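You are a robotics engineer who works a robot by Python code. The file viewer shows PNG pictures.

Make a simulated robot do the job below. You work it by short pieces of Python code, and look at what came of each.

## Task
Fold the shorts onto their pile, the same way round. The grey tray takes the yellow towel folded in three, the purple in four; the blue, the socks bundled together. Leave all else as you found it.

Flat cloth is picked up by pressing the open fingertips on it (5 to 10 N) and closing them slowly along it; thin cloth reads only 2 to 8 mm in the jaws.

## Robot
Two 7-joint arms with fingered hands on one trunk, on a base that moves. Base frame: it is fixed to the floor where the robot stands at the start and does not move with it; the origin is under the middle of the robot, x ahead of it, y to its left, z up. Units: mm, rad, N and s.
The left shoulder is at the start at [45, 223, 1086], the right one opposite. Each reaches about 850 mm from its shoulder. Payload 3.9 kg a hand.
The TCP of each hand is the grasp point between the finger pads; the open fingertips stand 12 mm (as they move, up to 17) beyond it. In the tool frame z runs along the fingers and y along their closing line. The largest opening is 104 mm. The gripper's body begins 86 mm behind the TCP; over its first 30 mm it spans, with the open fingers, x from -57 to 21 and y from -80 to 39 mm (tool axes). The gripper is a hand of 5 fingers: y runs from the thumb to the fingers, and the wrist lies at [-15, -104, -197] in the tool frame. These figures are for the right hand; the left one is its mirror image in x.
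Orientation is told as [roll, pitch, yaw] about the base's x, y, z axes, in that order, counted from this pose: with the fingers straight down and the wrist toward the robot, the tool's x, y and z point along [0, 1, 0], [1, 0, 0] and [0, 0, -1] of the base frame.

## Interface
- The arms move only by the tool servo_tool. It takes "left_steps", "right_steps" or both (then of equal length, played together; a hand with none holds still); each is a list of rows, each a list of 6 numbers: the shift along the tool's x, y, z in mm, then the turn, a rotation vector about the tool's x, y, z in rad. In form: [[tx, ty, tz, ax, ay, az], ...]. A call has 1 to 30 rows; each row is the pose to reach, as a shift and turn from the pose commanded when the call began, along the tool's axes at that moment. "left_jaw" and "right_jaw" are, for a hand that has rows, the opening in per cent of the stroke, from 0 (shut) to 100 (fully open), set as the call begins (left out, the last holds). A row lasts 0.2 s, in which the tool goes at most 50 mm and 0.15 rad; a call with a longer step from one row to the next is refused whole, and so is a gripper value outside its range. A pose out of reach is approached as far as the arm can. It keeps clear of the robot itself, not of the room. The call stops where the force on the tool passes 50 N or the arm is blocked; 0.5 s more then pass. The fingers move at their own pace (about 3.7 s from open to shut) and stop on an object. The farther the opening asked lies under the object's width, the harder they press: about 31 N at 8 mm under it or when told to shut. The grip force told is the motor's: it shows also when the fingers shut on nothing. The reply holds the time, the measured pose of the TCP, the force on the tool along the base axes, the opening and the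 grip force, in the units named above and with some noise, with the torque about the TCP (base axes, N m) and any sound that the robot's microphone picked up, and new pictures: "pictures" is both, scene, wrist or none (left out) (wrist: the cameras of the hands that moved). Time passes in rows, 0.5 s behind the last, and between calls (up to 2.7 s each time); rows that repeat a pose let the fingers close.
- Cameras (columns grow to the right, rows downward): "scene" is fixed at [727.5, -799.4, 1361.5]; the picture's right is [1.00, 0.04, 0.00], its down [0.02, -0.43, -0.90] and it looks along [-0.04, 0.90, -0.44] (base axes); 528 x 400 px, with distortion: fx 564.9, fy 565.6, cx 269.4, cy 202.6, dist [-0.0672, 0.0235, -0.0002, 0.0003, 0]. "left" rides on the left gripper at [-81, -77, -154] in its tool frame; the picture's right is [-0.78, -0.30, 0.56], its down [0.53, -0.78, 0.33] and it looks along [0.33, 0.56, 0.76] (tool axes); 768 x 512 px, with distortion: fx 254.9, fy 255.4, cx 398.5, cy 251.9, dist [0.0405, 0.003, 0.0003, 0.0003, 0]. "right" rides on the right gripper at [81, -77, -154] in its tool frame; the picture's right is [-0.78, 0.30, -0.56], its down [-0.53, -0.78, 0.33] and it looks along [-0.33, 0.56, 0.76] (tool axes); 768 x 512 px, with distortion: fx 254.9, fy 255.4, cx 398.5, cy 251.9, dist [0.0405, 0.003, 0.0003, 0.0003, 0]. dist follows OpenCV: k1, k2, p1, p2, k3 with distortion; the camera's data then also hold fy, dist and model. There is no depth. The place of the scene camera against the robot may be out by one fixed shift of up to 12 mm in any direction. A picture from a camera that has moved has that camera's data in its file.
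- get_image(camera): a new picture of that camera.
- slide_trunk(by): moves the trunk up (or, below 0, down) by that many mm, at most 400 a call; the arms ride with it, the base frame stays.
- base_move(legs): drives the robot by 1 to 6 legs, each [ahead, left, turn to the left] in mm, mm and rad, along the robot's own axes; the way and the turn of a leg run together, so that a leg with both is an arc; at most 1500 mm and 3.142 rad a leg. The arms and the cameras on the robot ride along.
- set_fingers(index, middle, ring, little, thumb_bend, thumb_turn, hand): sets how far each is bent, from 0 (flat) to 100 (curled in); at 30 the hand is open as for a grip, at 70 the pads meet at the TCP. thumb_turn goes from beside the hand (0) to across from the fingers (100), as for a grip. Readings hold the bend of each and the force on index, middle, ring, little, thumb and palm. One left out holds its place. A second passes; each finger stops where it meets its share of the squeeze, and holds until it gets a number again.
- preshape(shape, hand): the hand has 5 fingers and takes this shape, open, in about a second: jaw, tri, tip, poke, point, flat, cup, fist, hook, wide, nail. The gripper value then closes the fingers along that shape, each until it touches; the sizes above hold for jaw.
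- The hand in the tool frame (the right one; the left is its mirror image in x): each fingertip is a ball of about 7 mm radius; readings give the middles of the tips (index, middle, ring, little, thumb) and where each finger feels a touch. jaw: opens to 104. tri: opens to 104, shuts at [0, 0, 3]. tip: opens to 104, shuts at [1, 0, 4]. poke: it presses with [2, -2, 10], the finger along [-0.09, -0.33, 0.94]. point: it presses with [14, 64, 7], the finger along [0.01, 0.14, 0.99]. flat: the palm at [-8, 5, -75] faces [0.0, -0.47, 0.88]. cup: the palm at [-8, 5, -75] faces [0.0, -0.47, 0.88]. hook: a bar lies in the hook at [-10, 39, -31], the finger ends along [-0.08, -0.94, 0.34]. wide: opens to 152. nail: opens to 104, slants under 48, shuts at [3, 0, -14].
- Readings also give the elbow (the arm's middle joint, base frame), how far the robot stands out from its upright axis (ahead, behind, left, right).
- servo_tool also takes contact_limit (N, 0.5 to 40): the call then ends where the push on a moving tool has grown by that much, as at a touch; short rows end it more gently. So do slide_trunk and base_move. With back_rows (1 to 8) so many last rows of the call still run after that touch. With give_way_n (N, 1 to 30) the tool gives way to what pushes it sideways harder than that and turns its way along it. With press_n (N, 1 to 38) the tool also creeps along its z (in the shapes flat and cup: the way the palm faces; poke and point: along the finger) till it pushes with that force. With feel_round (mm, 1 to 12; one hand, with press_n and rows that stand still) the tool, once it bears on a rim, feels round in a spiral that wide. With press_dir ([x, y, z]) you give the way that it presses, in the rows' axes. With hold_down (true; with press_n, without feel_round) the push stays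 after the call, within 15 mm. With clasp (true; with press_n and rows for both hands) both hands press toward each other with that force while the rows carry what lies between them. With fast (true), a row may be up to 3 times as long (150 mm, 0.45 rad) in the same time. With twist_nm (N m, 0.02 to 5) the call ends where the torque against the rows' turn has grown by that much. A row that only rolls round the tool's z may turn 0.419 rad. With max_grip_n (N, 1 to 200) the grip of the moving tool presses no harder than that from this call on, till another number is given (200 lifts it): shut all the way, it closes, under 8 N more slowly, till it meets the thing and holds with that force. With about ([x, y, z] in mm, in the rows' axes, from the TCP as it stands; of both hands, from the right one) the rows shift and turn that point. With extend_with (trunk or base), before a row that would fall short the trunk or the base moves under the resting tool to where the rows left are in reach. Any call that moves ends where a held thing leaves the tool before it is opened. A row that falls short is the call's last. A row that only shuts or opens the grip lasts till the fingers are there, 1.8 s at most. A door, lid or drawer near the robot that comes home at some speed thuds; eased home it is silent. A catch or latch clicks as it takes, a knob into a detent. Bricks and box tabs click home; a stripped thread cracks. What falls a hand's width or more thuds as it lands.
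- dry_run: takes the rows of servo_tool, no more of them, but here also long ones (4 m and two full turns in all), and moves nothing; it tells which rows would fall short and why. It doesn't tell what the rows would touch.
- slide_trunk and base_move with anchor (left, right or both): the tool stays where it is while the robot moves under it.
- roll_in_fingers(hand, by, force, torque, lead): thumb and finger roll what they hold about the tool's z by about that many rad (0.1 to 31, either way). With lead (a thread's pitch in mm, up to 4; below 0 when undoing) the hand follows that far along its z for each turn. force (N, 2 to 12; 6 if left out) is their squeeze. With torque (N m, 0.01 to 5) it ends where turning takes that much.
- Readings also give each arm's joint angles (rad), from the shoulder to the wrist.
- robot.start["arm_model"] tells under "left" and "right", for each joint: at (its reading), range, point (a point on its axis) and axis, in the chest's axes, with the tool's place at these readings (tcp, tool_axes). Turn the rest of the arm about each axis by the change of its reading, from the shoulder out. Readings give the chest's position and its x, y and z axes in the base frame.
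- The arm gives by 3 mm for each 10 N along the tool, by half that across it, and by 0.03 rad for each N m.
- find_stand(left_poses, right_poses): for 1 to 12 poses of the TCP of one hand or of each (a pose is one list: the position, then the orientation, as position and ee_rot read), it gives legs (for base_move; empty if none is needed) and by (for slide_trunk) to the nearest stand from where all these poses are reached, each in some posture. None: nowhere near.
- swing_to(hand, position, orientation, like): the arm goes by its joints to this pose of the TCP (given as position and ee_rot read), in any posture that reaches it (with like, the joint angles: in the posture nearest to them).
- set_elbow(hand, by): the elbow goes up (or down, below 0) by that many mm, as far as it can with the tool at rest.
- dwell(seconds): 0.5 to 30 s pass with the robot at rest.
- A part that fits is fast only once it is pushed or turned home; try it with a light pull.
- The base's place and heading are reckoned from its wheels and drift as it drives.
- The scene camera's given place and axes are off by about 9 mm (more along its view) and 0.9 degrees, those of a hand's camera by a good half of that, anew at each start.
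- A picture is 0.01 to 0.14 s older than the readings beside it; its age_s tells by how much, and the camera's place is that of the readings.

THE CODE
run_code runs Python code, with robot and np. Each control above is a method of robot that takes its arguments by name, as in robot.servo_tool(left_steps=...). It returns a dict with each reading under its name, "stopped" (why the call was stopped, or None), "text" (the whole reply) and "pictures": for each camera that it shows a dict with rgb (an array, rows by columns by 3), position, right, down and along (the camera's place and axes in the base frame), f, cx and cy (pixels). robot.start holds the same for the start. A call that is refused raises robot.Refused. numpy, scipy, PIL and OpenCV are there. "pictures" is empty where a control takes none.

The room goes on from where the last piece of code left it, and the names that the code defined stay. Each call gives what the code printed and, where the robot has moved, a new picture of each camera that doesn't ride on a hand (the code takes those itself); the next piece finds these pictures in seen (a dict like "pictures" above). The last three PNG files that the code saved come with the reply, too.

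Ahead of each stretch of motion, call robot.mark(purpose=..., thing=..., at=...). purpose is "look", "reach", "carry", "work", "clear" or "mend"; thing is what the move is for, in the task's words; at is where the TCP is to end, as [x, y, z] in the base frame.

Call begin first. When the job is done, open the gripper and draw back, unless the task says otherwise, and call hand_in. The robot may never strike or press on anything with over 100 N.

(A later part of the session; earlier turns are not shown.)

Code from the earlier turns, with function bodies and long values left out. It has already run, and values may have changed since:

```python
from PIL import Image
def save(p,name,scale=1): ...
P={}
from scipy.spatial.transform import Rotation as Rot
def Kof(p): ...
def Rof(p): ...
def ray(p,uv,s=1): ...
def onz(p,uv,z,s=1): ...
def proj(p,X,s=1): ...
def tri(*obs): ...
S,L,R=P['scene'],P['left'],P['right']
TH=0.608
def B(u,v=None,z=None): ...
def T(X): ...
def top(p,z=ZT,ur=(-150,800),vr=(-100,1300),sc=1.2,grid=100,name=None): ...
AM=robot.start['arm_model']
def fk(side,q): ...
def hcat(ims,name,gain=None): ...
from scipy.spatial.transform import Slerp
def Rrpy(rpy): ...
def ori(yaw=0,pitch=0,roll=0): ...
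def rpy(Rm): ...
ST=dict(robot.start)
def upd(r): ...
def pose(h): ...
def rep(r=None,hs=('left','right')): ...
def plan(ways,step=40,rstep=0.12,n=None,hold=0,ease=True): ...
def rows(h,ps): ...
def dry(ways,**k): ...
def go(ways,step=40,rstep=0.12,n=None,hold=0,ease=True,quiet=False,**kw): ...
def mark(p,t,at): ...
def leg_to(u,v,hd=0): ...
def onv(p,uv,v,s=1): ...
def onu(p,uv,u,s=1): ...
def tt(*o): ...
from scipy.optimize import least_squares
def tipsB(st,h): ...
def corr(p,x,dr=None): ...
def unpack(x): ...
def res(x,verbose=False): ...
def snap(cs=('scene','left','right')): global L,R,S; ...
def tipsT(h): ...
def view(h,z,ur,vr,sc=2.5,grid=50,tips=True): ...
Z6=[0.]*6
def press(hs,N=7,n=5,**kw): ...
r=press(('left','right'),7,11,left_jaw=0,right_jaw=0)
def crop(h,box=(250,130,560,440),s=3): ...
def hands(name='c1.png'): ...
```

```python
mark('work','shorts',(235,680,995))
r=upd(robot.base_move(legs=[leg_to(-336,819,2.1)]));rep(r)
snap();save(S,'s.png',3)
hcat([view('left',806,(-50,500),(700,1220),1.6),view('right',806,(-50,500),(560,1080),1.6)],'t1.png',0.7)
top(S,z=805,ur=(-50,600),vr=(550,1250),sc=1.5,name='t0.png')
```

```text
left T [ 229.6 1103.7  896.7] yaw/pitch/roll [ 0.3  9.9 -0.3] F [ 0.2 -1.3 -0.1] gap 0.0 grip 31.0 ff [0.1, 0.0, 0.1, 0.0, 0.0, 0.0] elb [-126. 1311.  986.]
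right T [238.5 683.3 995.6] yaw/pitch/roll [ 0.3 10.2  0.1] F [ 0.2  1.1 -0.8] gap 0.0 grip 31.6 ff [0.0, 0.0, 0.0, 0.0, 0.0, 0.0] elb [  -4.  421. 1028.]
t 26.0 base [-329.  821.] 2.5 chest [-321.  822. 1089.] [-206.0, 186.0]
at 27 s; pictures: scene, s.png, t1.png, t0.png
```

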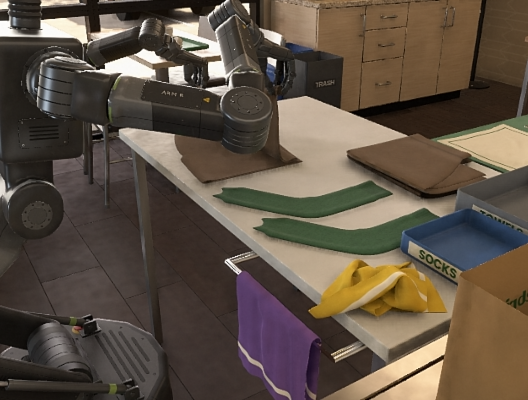

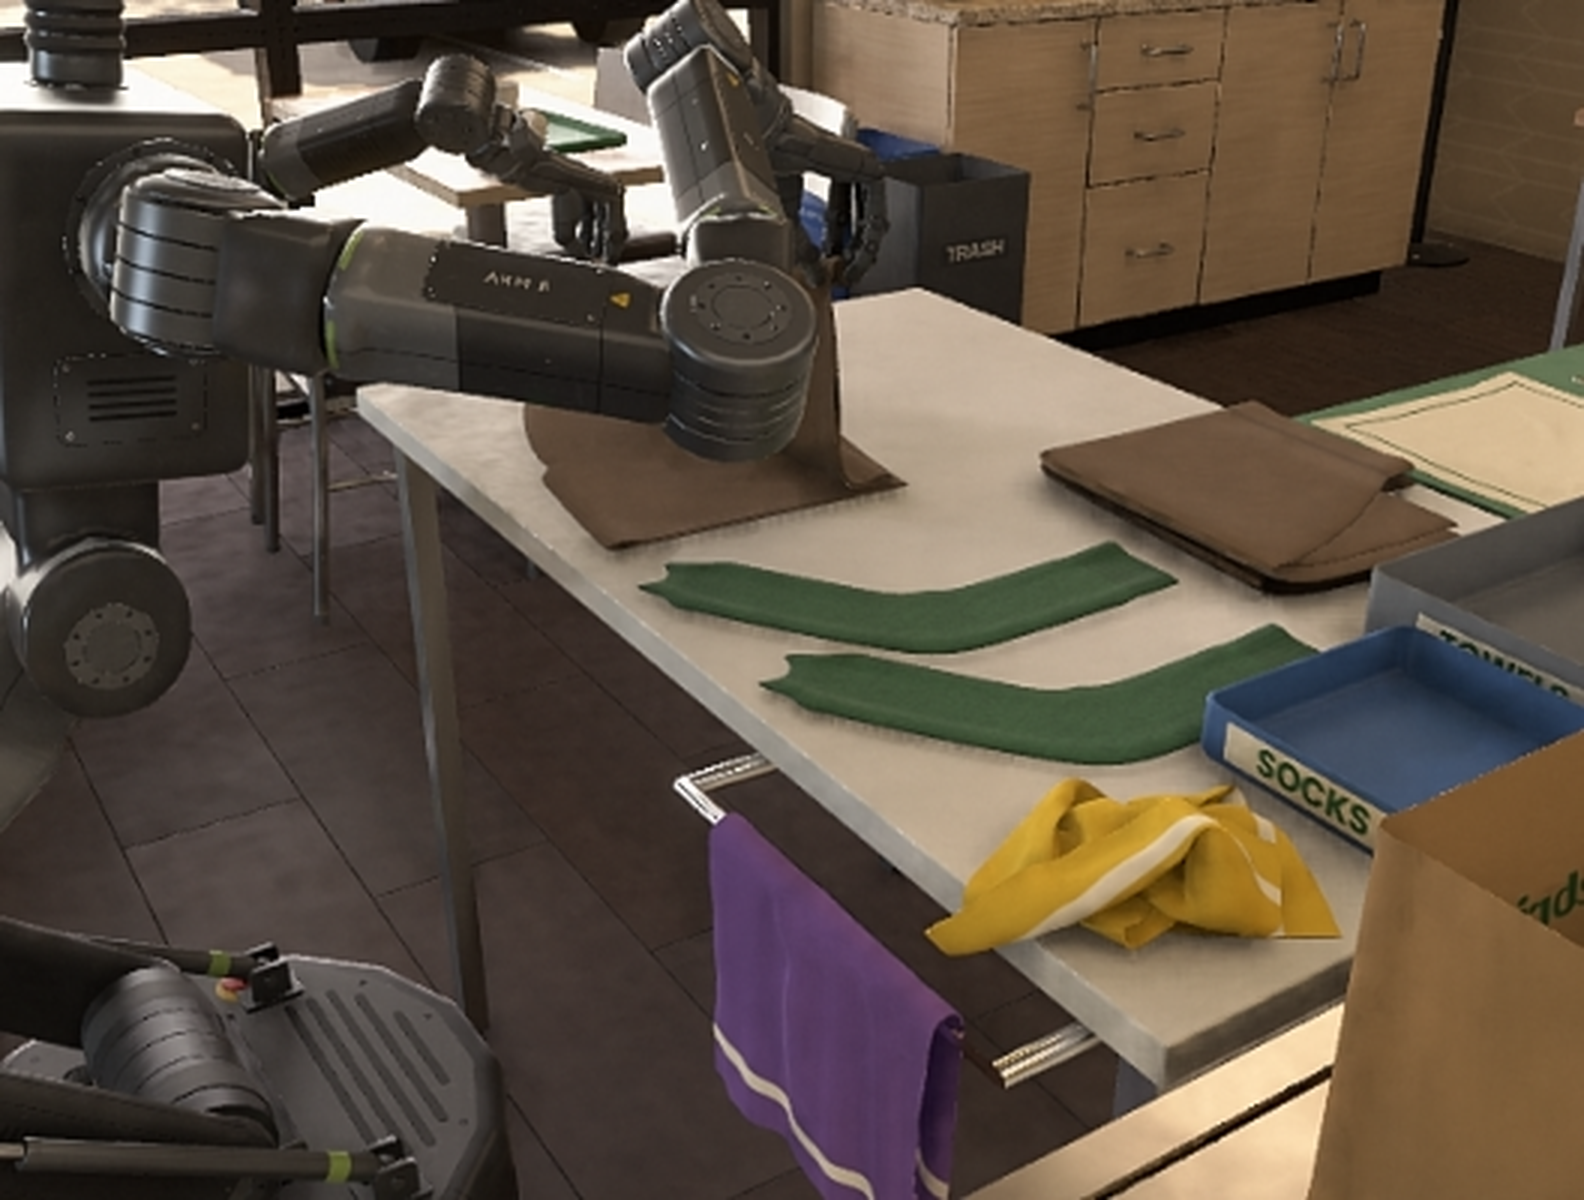

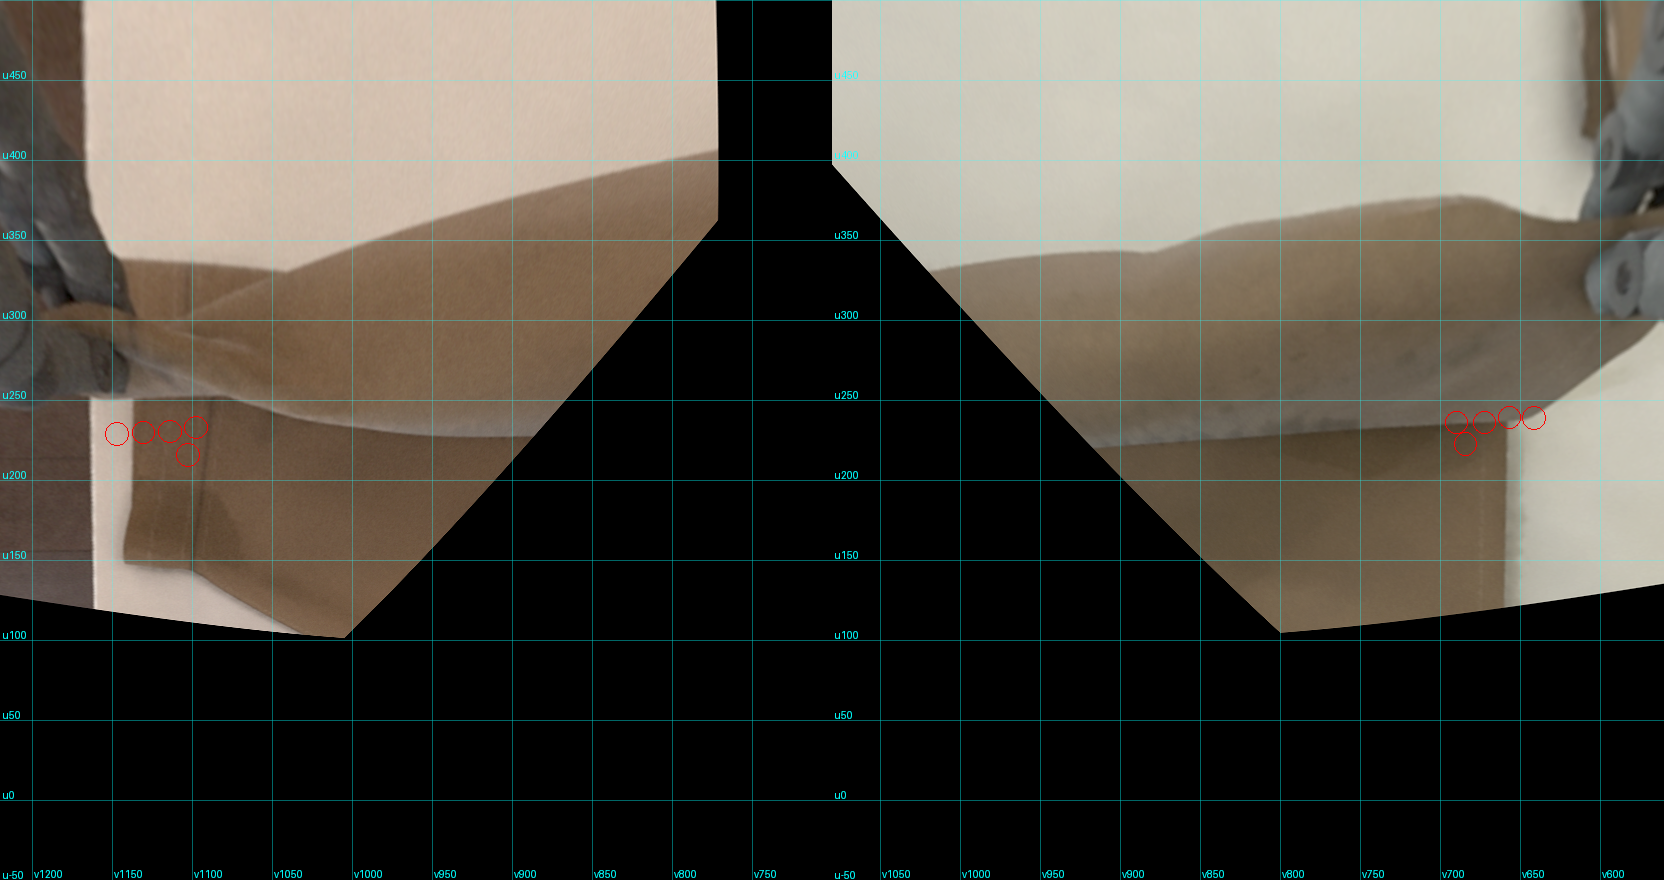

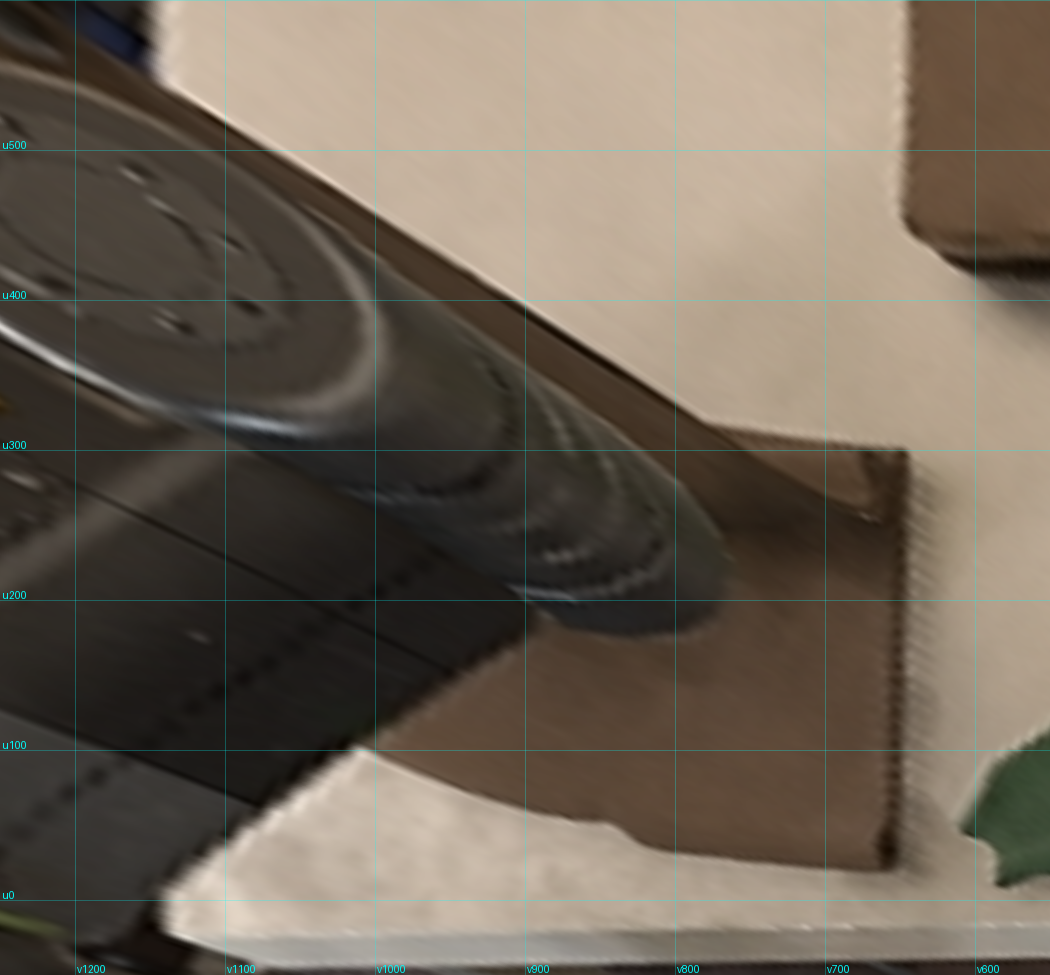

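```python
w={'left':[((212,1106,872),ori(0,16)),((200,1108,838),ori(0,22))],
    'right':[((135,688,925),ori(0,16)),((68,690,838),ori(0,22))]}
d=dry(w,step=22)
if 'every row' in d['text']:
    mark('work','shorts',(68,690,838))
    go(w,step=22)
    snap();save(S,'s.png',3)
    hcat([view('left',810,(-50,400),(750,1220),1.8),view('right',810,(-50,400),(580,1050),1.8)],'t1.png',0.7);hands()
```

```text
13 rows: right hand would fall short: row 10, 11, 12, 13 (row 10: joint 4 at its end (1 is at the shoulder); short by 20.0 mm and 0.017 rad; the last pose is in reach with the trunk moved by 50.0 mm; with extend_with the robot looks for a place from which the rows are in reach)
at 27 s; pictures: scene
```

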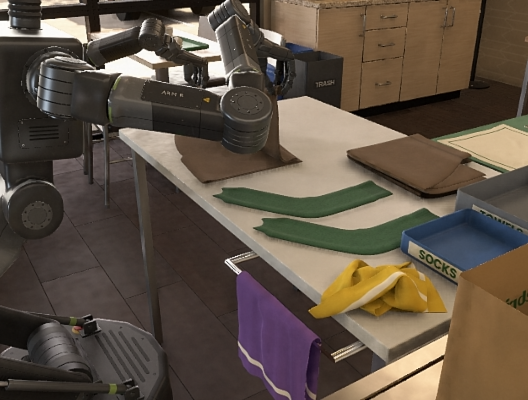

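```python
mark('work','shorts',(68,690,838))
r=upd(robot.slide_trunk(by=130,anchor='both'));rep(r)
w={'left':[((212,1106,872),ori(0,15)),((200,1108,838),ori(0,20))],
    'right':[((135,688,925),ori(0,15)),((68,690,838),ori(0,20))]}
w2={'left':w['left']+[((110,1108,825),ori(0,5))],'right':w['right']+[((-15,690,825),ori(0,5))]}
dry(w2,step=22)
d=dry(w,step=22)
if 'every row' in d['text']:
    go(w,step=22)
    snap();save(S,'s.png',3)
    hcat([view('left',810,(-50,400),(750,1220),1.8),view('right',810,(-50,400),(580,1050),1.8)],'t1.png',0.7);hands()
```

```text
left T [ 230.5 1103.4  895.2] yaw/pitch/roll [ 0.3  9.8 -0.3] F [ 0.2 -1.1 -0.2] gap 0.0 grip 31.3 ff [0.0, 0.0, 0.1, 0.0, 0.1, 0.2] elb [-159. 1288. 1075.]
right T [239.5 683.5 993.9] yaw/pitch/roll [ 0.3 10.   0.1] F [ 0.1  1.2 -1. ] gap 0.0 grip 30.9 ff [0.0, 0.0, 0.0, 0.0, 0.0, 0.1] elb [ -57.  415. 1109.]
t 29.2 base [-329.  821.] 2.5 chest [-353.  820. 1221.] [-336.0, 56.0]
17 rows: every row is in reach
13 rows: every row is in reach
left T [ 198.8 1107.6  839.3] yaw/pitch/roll [-0.2 19.9 -0.1] F [-0.1 -2.9 -0.2] gap 0.0 grip 31.4 ff [0.1, 0.0, 0.0, 0.0, 0.0, 0.0] elb [-212. 1294. 1041.]
right T [ 67.2 690.2 839.2] yaw/pitch/roll [ 0.2 20.2  0. ] F [ 1.4  2.7 -0.4] gap 0.0 grip 31.1 ff [0.1, 0.0, 0.0, 0.0, 0.0, 0.1] elb [-161.  379. 1024.]
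t 32.7 base [-329.  821.] 2.5 chest [-354.  820. 1221.] [-336.0, 56.0]
at 33 s; pictures: scene, s.png, t1.png, c1.png
```

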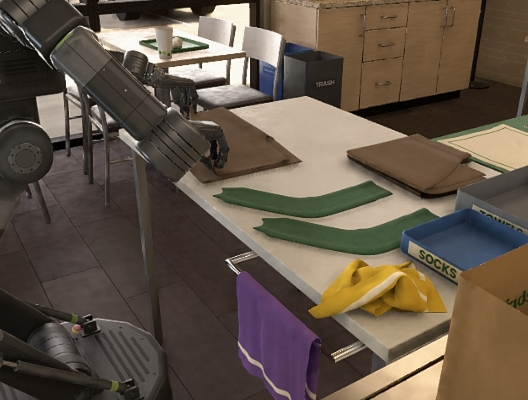

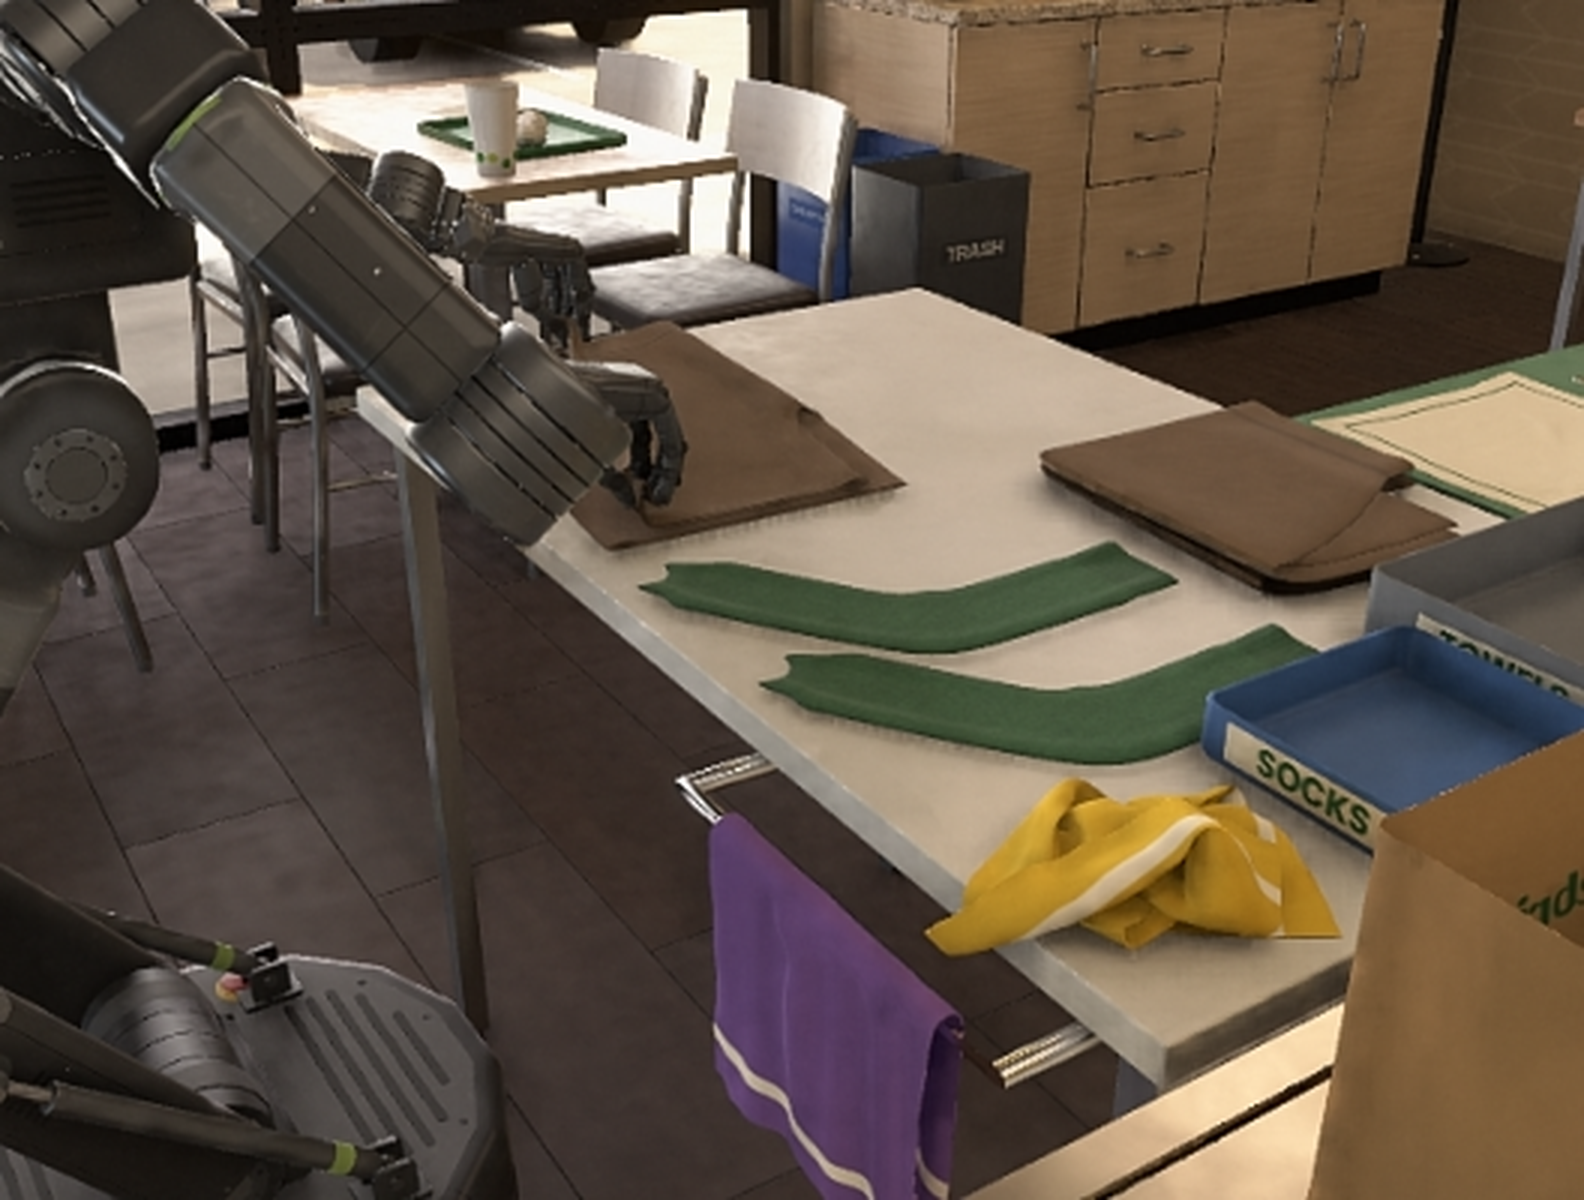

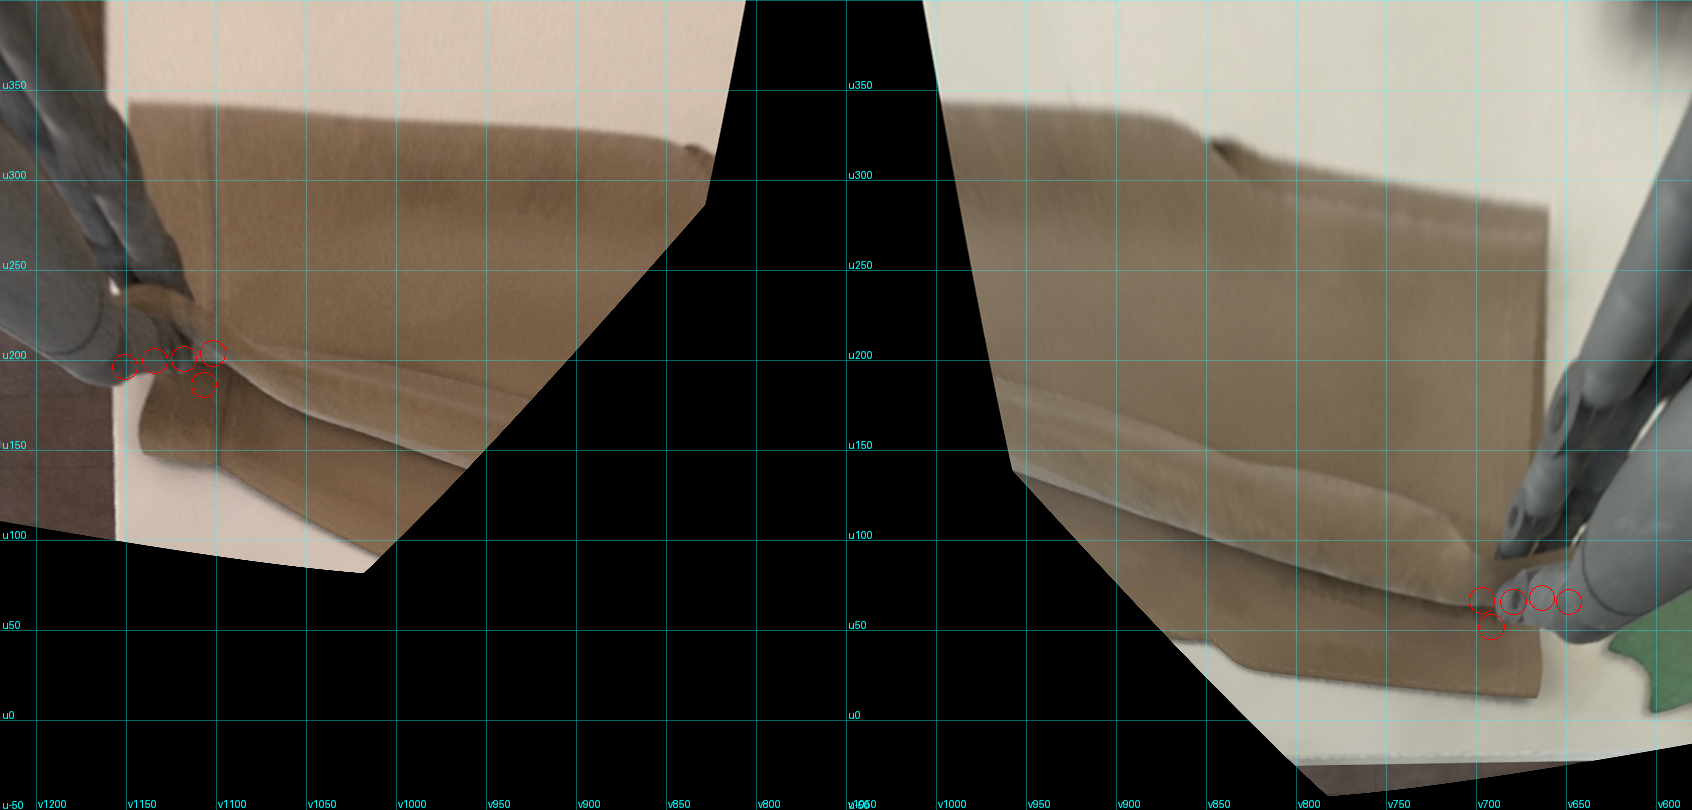

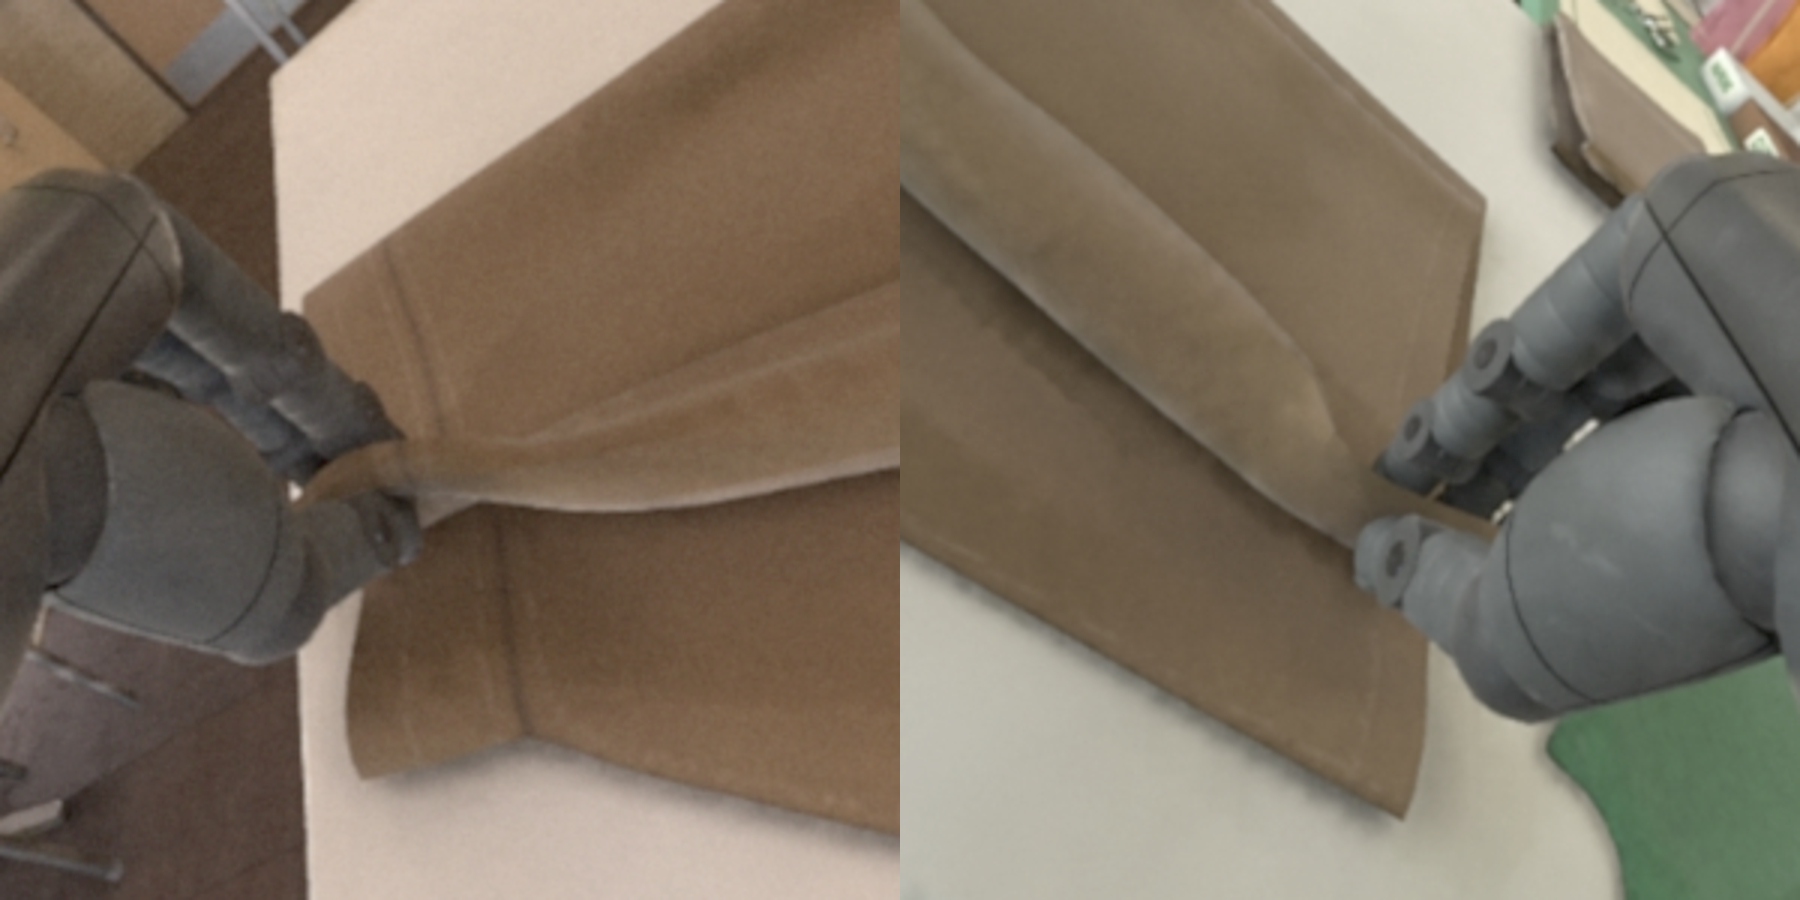

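```python
def seq(ways,**kw):
    "ways: {hand:[(xyz,R,nrows),...]} piecewise straight with given row counts"
    pl={}
    for h,w in ways.items():
        p,Rm=pose(h);out=[]
        for q,o,n in w:
            q=p if q is None else B(q);o=Rm if o is None else o
            sl=Slerp([0,1],Rot.from_matrix([Rm,o]))
            for i in range(1,n+1): out.append((p+(q-p)*i/n,sl(i/n).as_matrix()))
            p,Rm=q,o
        pl[h]=out
    r=upd(robot.servo_tool(**{h+'_steps':rows(h,pl[h]) for h in pl},**kw));rep(r,tuple(ways))
    for l in r['text'].split('\n'):
        if ':' not in l or any(w in l for w in('short','sound','hear')): print('  >',l)
    return r
mark('clear','shorts',(-15,695,828))
r=seq({'left':[((199,1106,834),ori(0,14),2),((182,1104,828),ori(0,5),5),((115,1100,827),ori(0,5),6)],
       'right':[((67,692,834),ori(0,14),2),((50,694,828),ori(0,5),5),((-15,696,827),ori(0,5),6)]},left_jaw=35,right_jaw=35)
snap();save(S,'s.png',3)
hcat([view('left',810,(-50,400),(750,1220),1.8),view('right',810,(-50,400),(580,1050),1.8)],'t1.png',0.7);hands()
```

```text
left T [ 116.4 1099.9  825.6] yaw/pitch/roll [0.3 5.3 0.1] F [-0.   0.3  0.2] gap 35.6 grip 0.1 ff [0.0, 0.0, 0.0, 0.0, 0.0, 0.0] elb [-226. 1316. 1066.]
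right T [-13.4 696.  826.8] yaw/pitch/roll [-0.2  4.9  0.1] F [ 0.3 -0.1 -0.1] gap 36.7 grip 0.0 ff [0.0, 0.1, 0.0, 0.1, 0.1, 0.0] elb [-169.  379. 1019.]
t 36.4 base [-329.  821.] 2.5 chest [-355.  820. 1222.] [-336.0, 56.0]
at 36 s; pictures: scene, s.png, t1.png, c1.png
```

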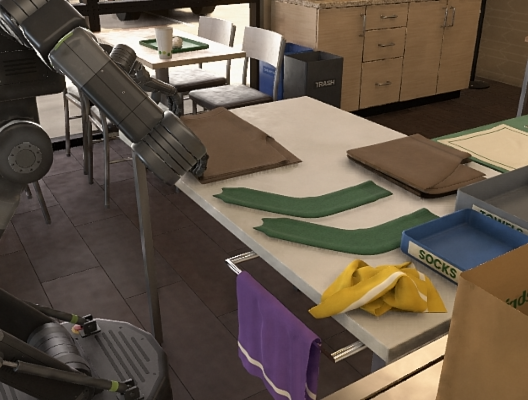

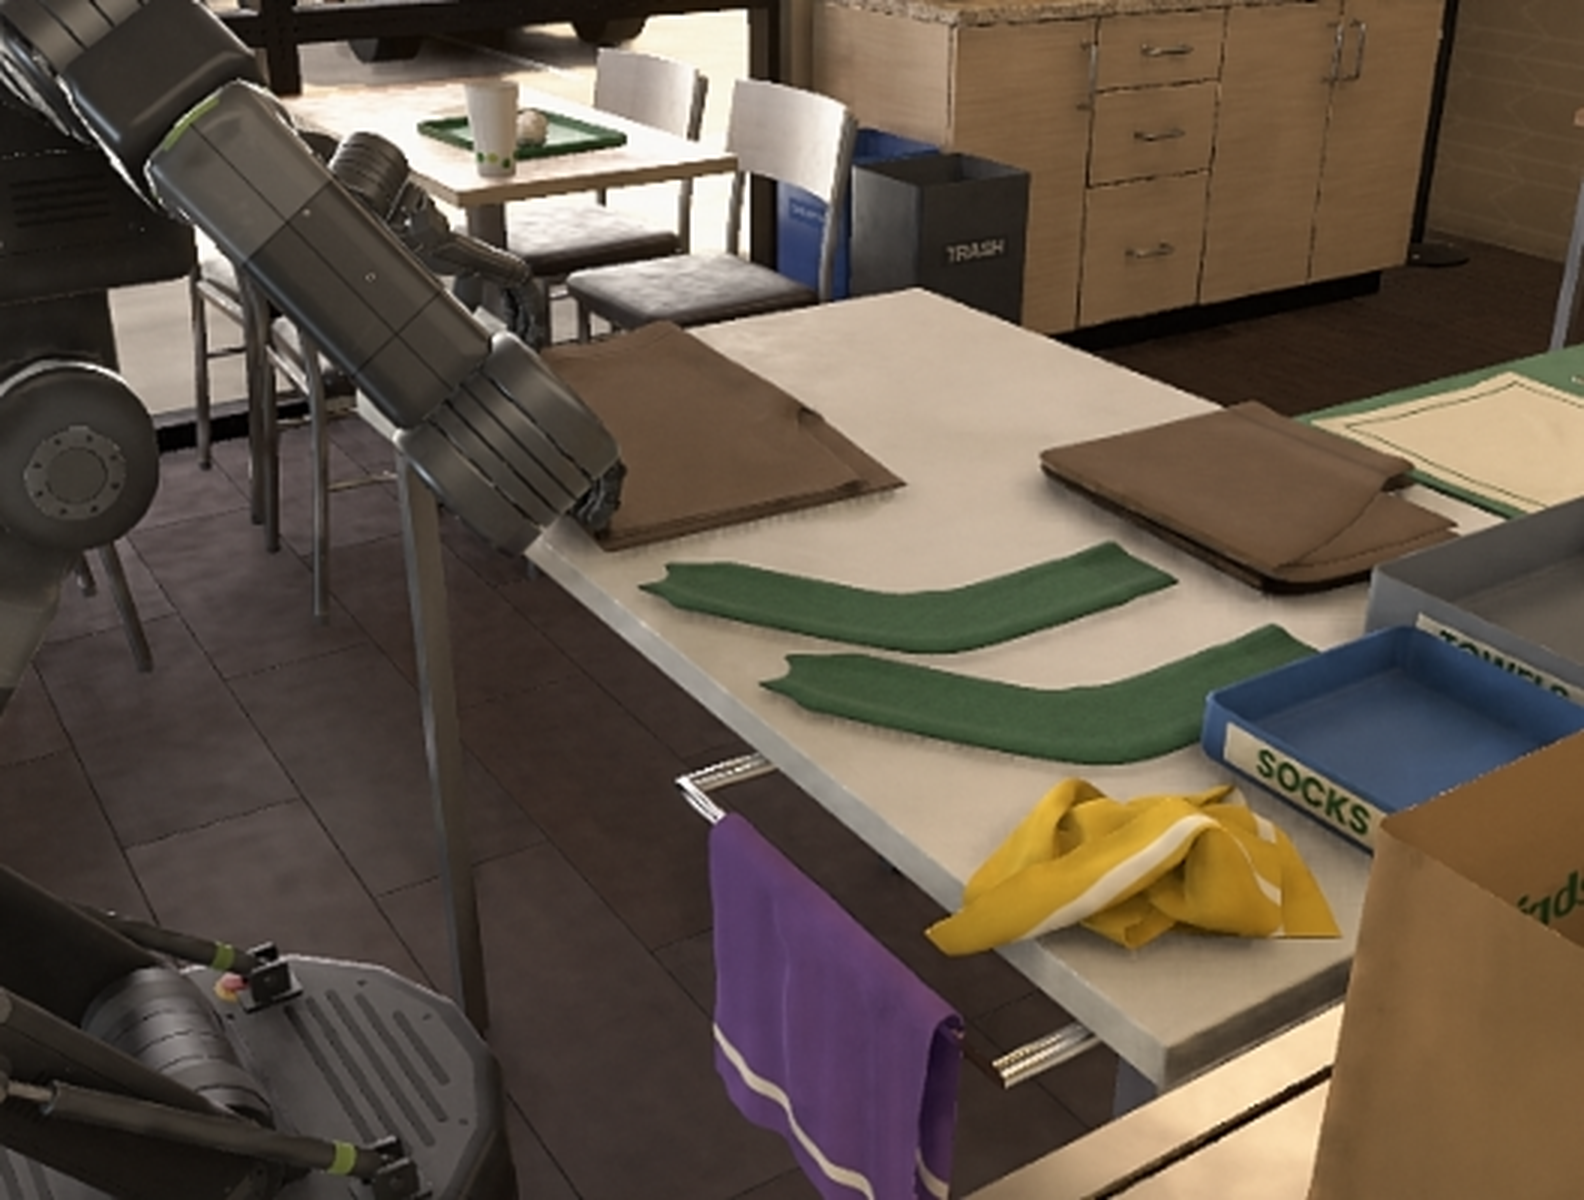

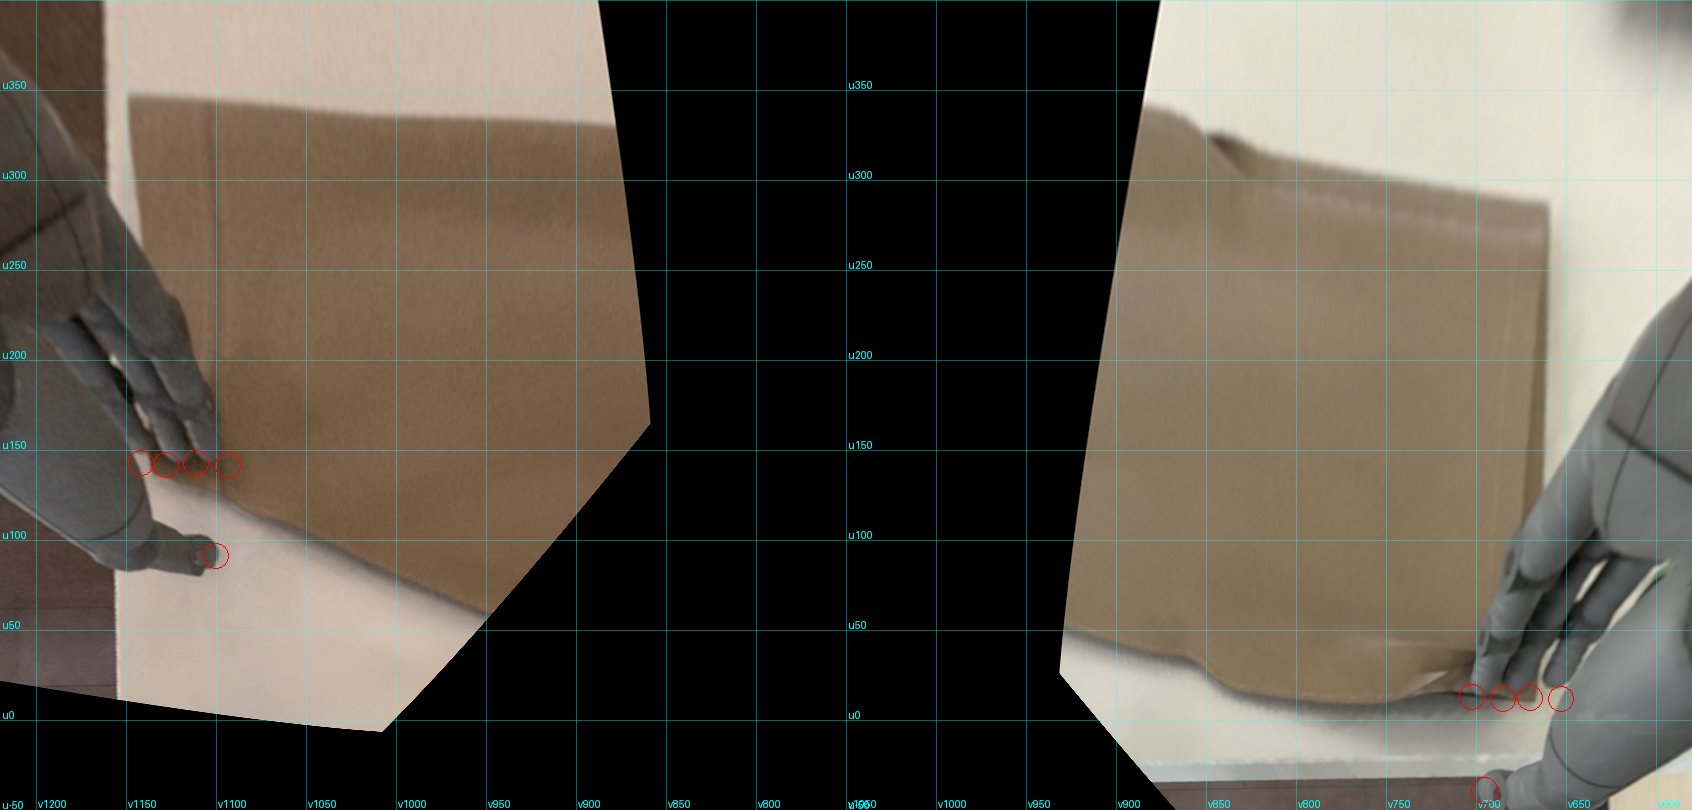

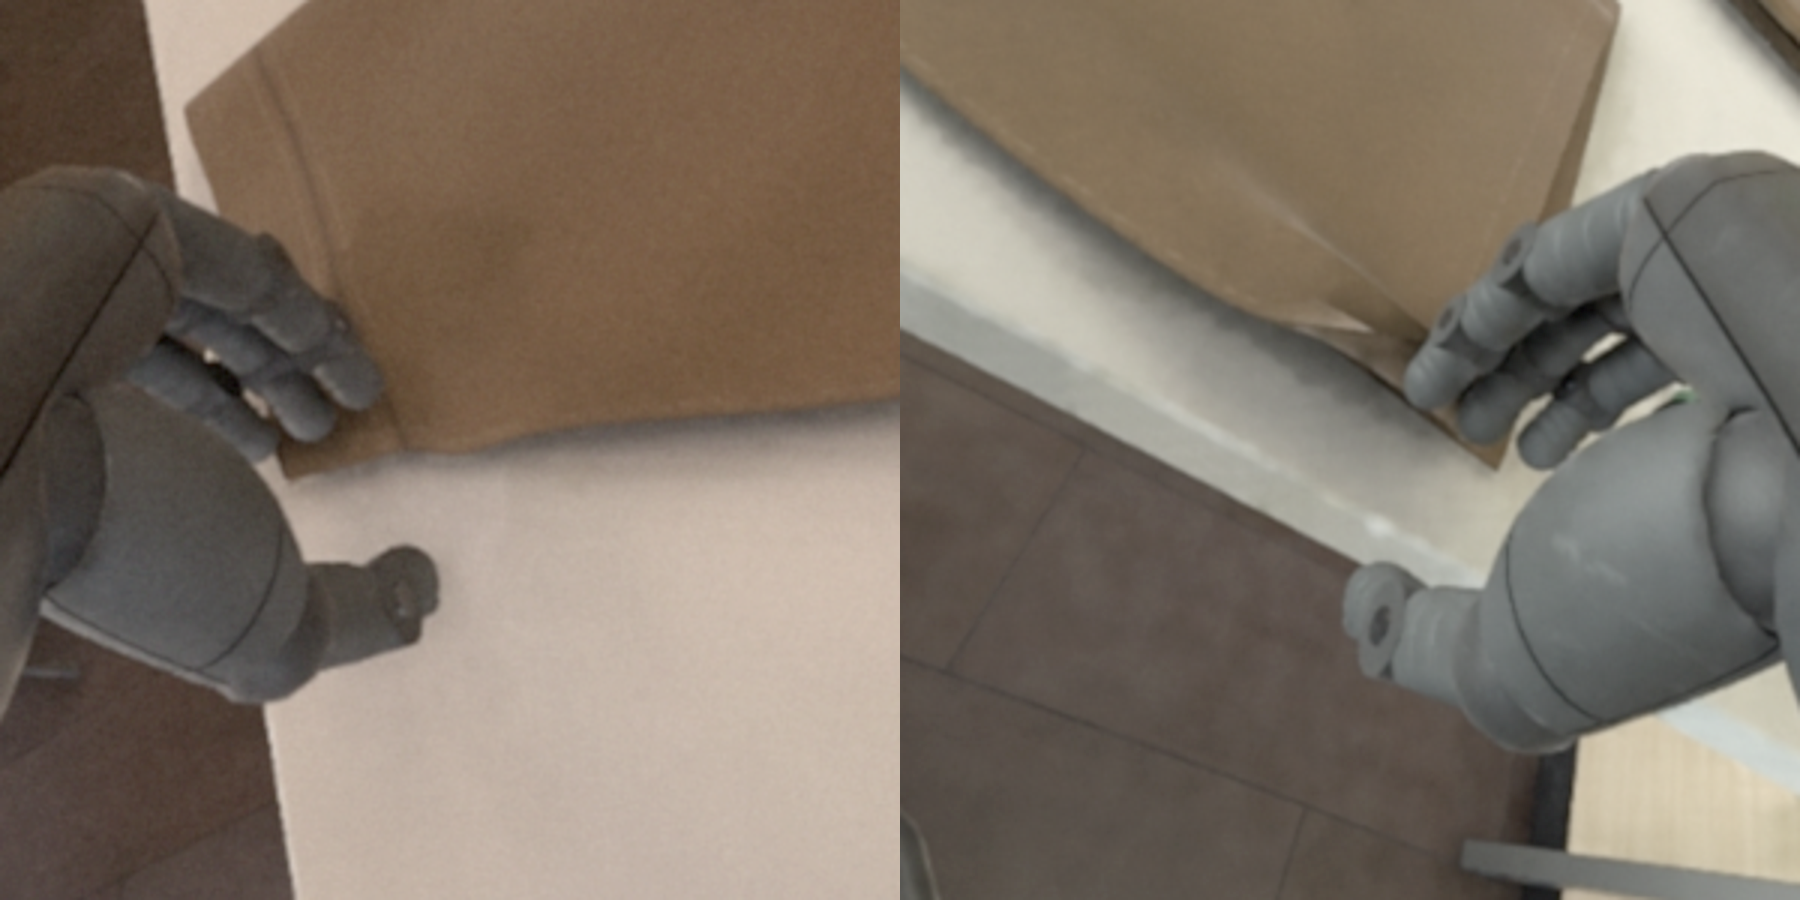

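```python
print(ST['chest axes'],ST['left_joint angles'],ST['right_joint angles'])
def chest(u,v,hd,z):
    f=(z-1090)/131.;fw=8-33*f
    pit=0.124+f*(PIT1-0.124)
    a=TH+np.radians(hd);Rc=Rot.from_euler('yz',[pit,a]).as_matrix()
    return B(u,v,z)+fw*np.array([np.cos(a),np.sin(a),0]),Rc
PIT1=-np.arcsin(ST['chest axes'][0][2]);print(PIT1)
def ik(h,st,q,o,n=6,seed=0):
    c,Rc=chest(*st);tp=Rc.T@(B(q)-c);to=Rc.T@o;rg=np.array(AM[h]['range']);mid=rg.mean(1);best=None
    rs=np.random.RandomState(seed)
    def f(x):
        p,Rm,pts=fk(h,x);m=np.minimum(x-rg[:,0],rg[:,1]-x)
        return np.r_[(p-tp)/2,Rot.from_matrix(Rm@to.T).as_rotvec()*150,np.maximum(0,0.5-m)*1.5,(x-AM[h]['at'])*0.05]
    for i in range(n):
        x0=np.clip(np.array(AM[h]['at'])+(rs.randn(7)*0.5 if i else 0),rg[:,0]+.05,rg[:,1]-.05)
        s=least_squares(f,x0,bounds=(rg[:,0],rg[:,1]),max_nfev=60)
        if best is None or s.cost<best.cost-1e-3:best=s
        if best.cost<0.05:break
    x=best.x;p,Rm,pts=fk(h,x);m=np.minimum(x-rg[:,0],rg[:,1]-x)
    return dict(err=round(float(np.linalg.norm(p-tp)),1),margin=round(float(m.min()),2),j=int(m.argmin())+1,q=x.round(2),elb=T(c+Rc@pts[3]).round(),wr=T(c+Rc@pts[5]).round())
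for st in [(-250,850,0,1090),(-280,880,-10,1090)]:
    print(st)
    for h,q,y in [('left',(305,1108,818),-90),('right',(170,1104,818),90),('left',(305,700,835),-80),('left',(305,625,835),-60),('right',(170,620,835),90),('left',(295,865,825),-90),('right',(85,865,825),-35),('right',(85,865,825),0)]:
        print(' ',h,q,y,ik(h,st,q,ori(y),n=2))
```

```text
[[0.7953, 0.606, -0.0126], [-0.6061, 0.7954, -0.0005], [0.0097, 0.008, 0.9999]] [0.578, 1.002, -1.026, 1.951, 0.356, -0.974, 1.049] [0.559, 0.815, -1.403, 2.351, -0.066, -1.553, 1.496]
0.012600333419820729
(-250, 850, 0, 1090)
  left (305, 1108, 818) -90 {'err': 0.0, 'margin': 0.56, 'j': 6, 'q': array([ 1.3 ,  0.77, -1.08,  1.18,  1.85, -1.44, -1.27]), 'elb': array([  27., 1289.,  999.]), 'wr': array([ 320., 1212., 1015.])}
  right (170, 1104, 818) 90 {'err': 0.0, 'margin': 0.22, 'j': 2, 'q': array([ 1.5 , -0.18, -1.56,  1.2 ,  1.52, -0.91, -0.24]), 'elb': array([ 109.,  706., 1026.]), 'wr': array([ 185., 1000., 1015.])}
  left (305, 700, 835) -80 {'err': 0.0, 'margin': 0.39, 'j': 2, 'q': array([ 1.56, -0.01, -1.52,  0.98,  1.72, -0.96, -0.5 ]), 'elb': array([ 121., 1048., 1044.]), 'wr': array([ 302.,  805., 1032.])}
  left (305, 625, 835) -60 {'err': 0.0, 'margin': 0.18, 'j': 2, 'q': array([ 1.57, -0.22, -1.56,  0.87,  1.42, -0.88,  0.06]), 'elb': array([ 109.,  982., 1048.]), 'wr': array([ 266.,  723., 1032.])}
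  right (170, 620, 835) 90 {'err': 0.0, 'margin': 0.65, 'j': 4, 'q': array([ 1.09,  1.1 , -0.97,  1.87,  1.84, -1.29, -0.94]), 'elb': array([ -62.,  343., 1001.]), 'wr': array([ 185.,  516., 1032.])}
  left (295, 865, 825) -90 {'err': 0.0, 'margin': 0.71, 'j': 6, 'q': array([ 1.3 ,  0.36, -1.1 ,  1.29,  1.57, -1.3 , -0.79]), 'elb': array([  89., 1171.,  973.]), 'wr': array([ 310.,  969., 1022.])}
  right (85, 865, 825) -35 {'err': 0.0, 'margin': 0.22, 'j': 7, 'q': array([ 2.  , -0.1 , -1.99,  2.09,  1.38, -1.64,  2.78]), 'elb': array([ 108.,  678., 1175.]), 'wr': array([  -9.,  913., 1022.])}
  right (85, 865, 825) 0 {'err': 0.0, 'margin': 0.22, 'j': 4, 'q': array([ 1.95,  0.09, -2.  ,  2.29,  0.98, -1.52,  2.31]), 'elb': array([ 116.,  616., 1159.]), 'wr': array([ -19.,  850., 1022.])}
(-280, 880, -10, 1090)
  left (305, 1108, 818) -90 {'err': 0.0, 'margin': 0.69, 'j': 5, 'q': array([ 1.56,  1.  , -1.59,  1.25,  2.17, -1.2 , -1.31]), 'elb': array([  40., 1319., 1060.]), 'wr': array([ 320., 1212., 1015.])}
  right (170, 1104, 818) 90 {'err': 0.0, 'margin': 0.04, 'j': 2, 'q': array([ 1.51, -0.36, -1.56,  0.95,  1.7 , -0.96, -0.54]), 'elb': array([  40.,  734., 1031.]), 'wr': array([ 185., 1000., 1015.])}
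  left (305, 700, 835) -80 {'err': 0.0, 'margin': 0.49, 'j': 2, 'q': array([ 1.43,  0.09, -1.22,  0.97,  1.44, -1.09, -0.46]), 'elb': array([ 120., 1047., 1007.]), 'wr': array([ 302.,  805., 1032.])}
  left (305, 625, 835) -60 {'err': 0.0, 'margin': 0.3, 'j': 2, 'q': array([ 1.55, -0.1 , -1.49,  0.83,  1.36, -0.9 ,  0.07]), 'elb': array([ 111.,  983., 1042.]), 'wr': array([ 266.,  723., 1032.])}
  right (170, 620, 835) 90 {'err': 0.0, 'margin': 0.56, 'j': 6, 'q': array([ 1.23,  0.78, -1.04,  1.54,  1.81, -1.44, -1.09]), 'elb': array([-91., 398., 986.]), 'wr': array([ 185.,  516., 1032.])}
  left (295, 865, 825) -90 {'err': 0.0, 'margin': 0.71, 'j': 6, 'q': array([ 1.25,  0.48, -1.  ,  1.31,  1.52, -1.3 , -0.75]), 'elb': array([  98., 1179.,  967.]), 'wr': array([ 310.,  969., 1022.])}
  right (85, 865, 825) -35 {'err': 0.0, 'margin': 0.29, 'j': 2, 'q': array([ 1.96, -0.11, -1.97,  1.99,  1.27, -1.6 ,  2.55]), 'elb': array([  46.,  650., 1164.]), 'wr': array([  -9.,  913., 1022.])}
  right (85, 865, 825) 0 {'err': 0.0, 'margin': 0.33, 'j': 4, 'q': array([ 1.78,  0.15, -1.87,  2.18,  0.86, -1.51,  1.96]), 'elb': array([  43.,  566., 1108.]), 'wr': array([ -19.,  850., 1022.])}
at 36 s; pictures: none, as the robot has not moved
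```

```python
w={'left':[((92,1100,828),ori(0,4)),((95,1098,880),ori(-20,0)),((225,1078,920),ori(-90))],
   'right':[((-38,697,828),ori(0,3)),((-25,720,885),ori(20,0)),((85,900,930),ori(85))]}
d=dry(w,step=35)
if 'every row' in d['text']:
    mark('reach','shorts',(170,1104,830))
    go(w,step=35,left_jaw=60,right_jaw=60)
    r=upd(robot.base_move(legs=[leg_to(-250,850,0)]));rep(r)
    r=upd(robot.slide_trunk(by=-125,anchor='both'));rep(r)
    snap();save(S,'s.png',3)
    hcat([view('left',812,(-50,400),(620,1220),1.5),view('right',812,(-50,400),(620,1220),1.5)],'t1.png',0.7)
```

```text
16 rows: every row is in reach
left T [ 225.  1078.7  920.5] yaw/pitch/roll [-90.1  -0.   -0.1] F [ 0.1 -0.2  0.1] gap 61.9 grip 0.1 ff [0.1, 0.1, 0.1, 0.0, 0.1, 0.0] elb [ -63. 1217. 1126.]
right T [ 84.5 900.5 928.9] yaw/pitch/roll [85.1 -0.1  0.1] F [-0.1 -0.1 -0.3] gap 61.9 grip 0.1 ff [0.0, 0.0, 0.1, 0.0, 0.1, 0.1] elb [ -11.  508. 1111.]
t 41.1 base [-329.  821.] 2.5 chest [-352.  821. 1222.] [-336.0, 56.0]
left T [ 311.7 1085.1  921.1] yaw/pitch/roll [-92.4  -0.   -0.1] F [0.1 0.  0.2] gap 61.9 grip 0.0 ff [0.0, 0.0, 0.0, 0.0, 0.2, 0.0] elb [  31. 1236. 1126.]
right T [164.  912.2 929.4] yaw/pitch/roll [82.8 -0.1  0.1] F [ 0.1 -0.2 -0.1] gap 61.9 grip 0.1 ff [0.0, 0.1, 0.0, 0.0, 0.0, 0.1] elb [  55.  523. 1111.]
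t 42.9 base [-251.  850.] 0.6 chest [-275.  851. 1222.] [-336.0, 55.0]
left T [ 311.9 1085.   921.3] yaw/pitch/roll [-92.4   0.1  -0.1] F [-0.1 -0.   0.3] gap 61.9 grip 0.0 ff [0.0, 0.1, 0.2, 0.0, 0.1, 0.0] elb [  48. 1270. 1042.]
right T [164.4 912.4 929.5] yaw/pitch/roll [82.8 -0.1  0.1] F [ 0.2 -0.  -0.2] gap 61.9 grip 0.1 ff [0.0, 0.0, 0.0, 0.0, 0.0, 0.1] elb [ 100.  523. 1041.]
t 45.6 base [-251.  850.] 0.6 chest [-246.  851. 1098.] [-211.0, 180.0]
at 46 s; pictures: scene, s.png, t1.png
```

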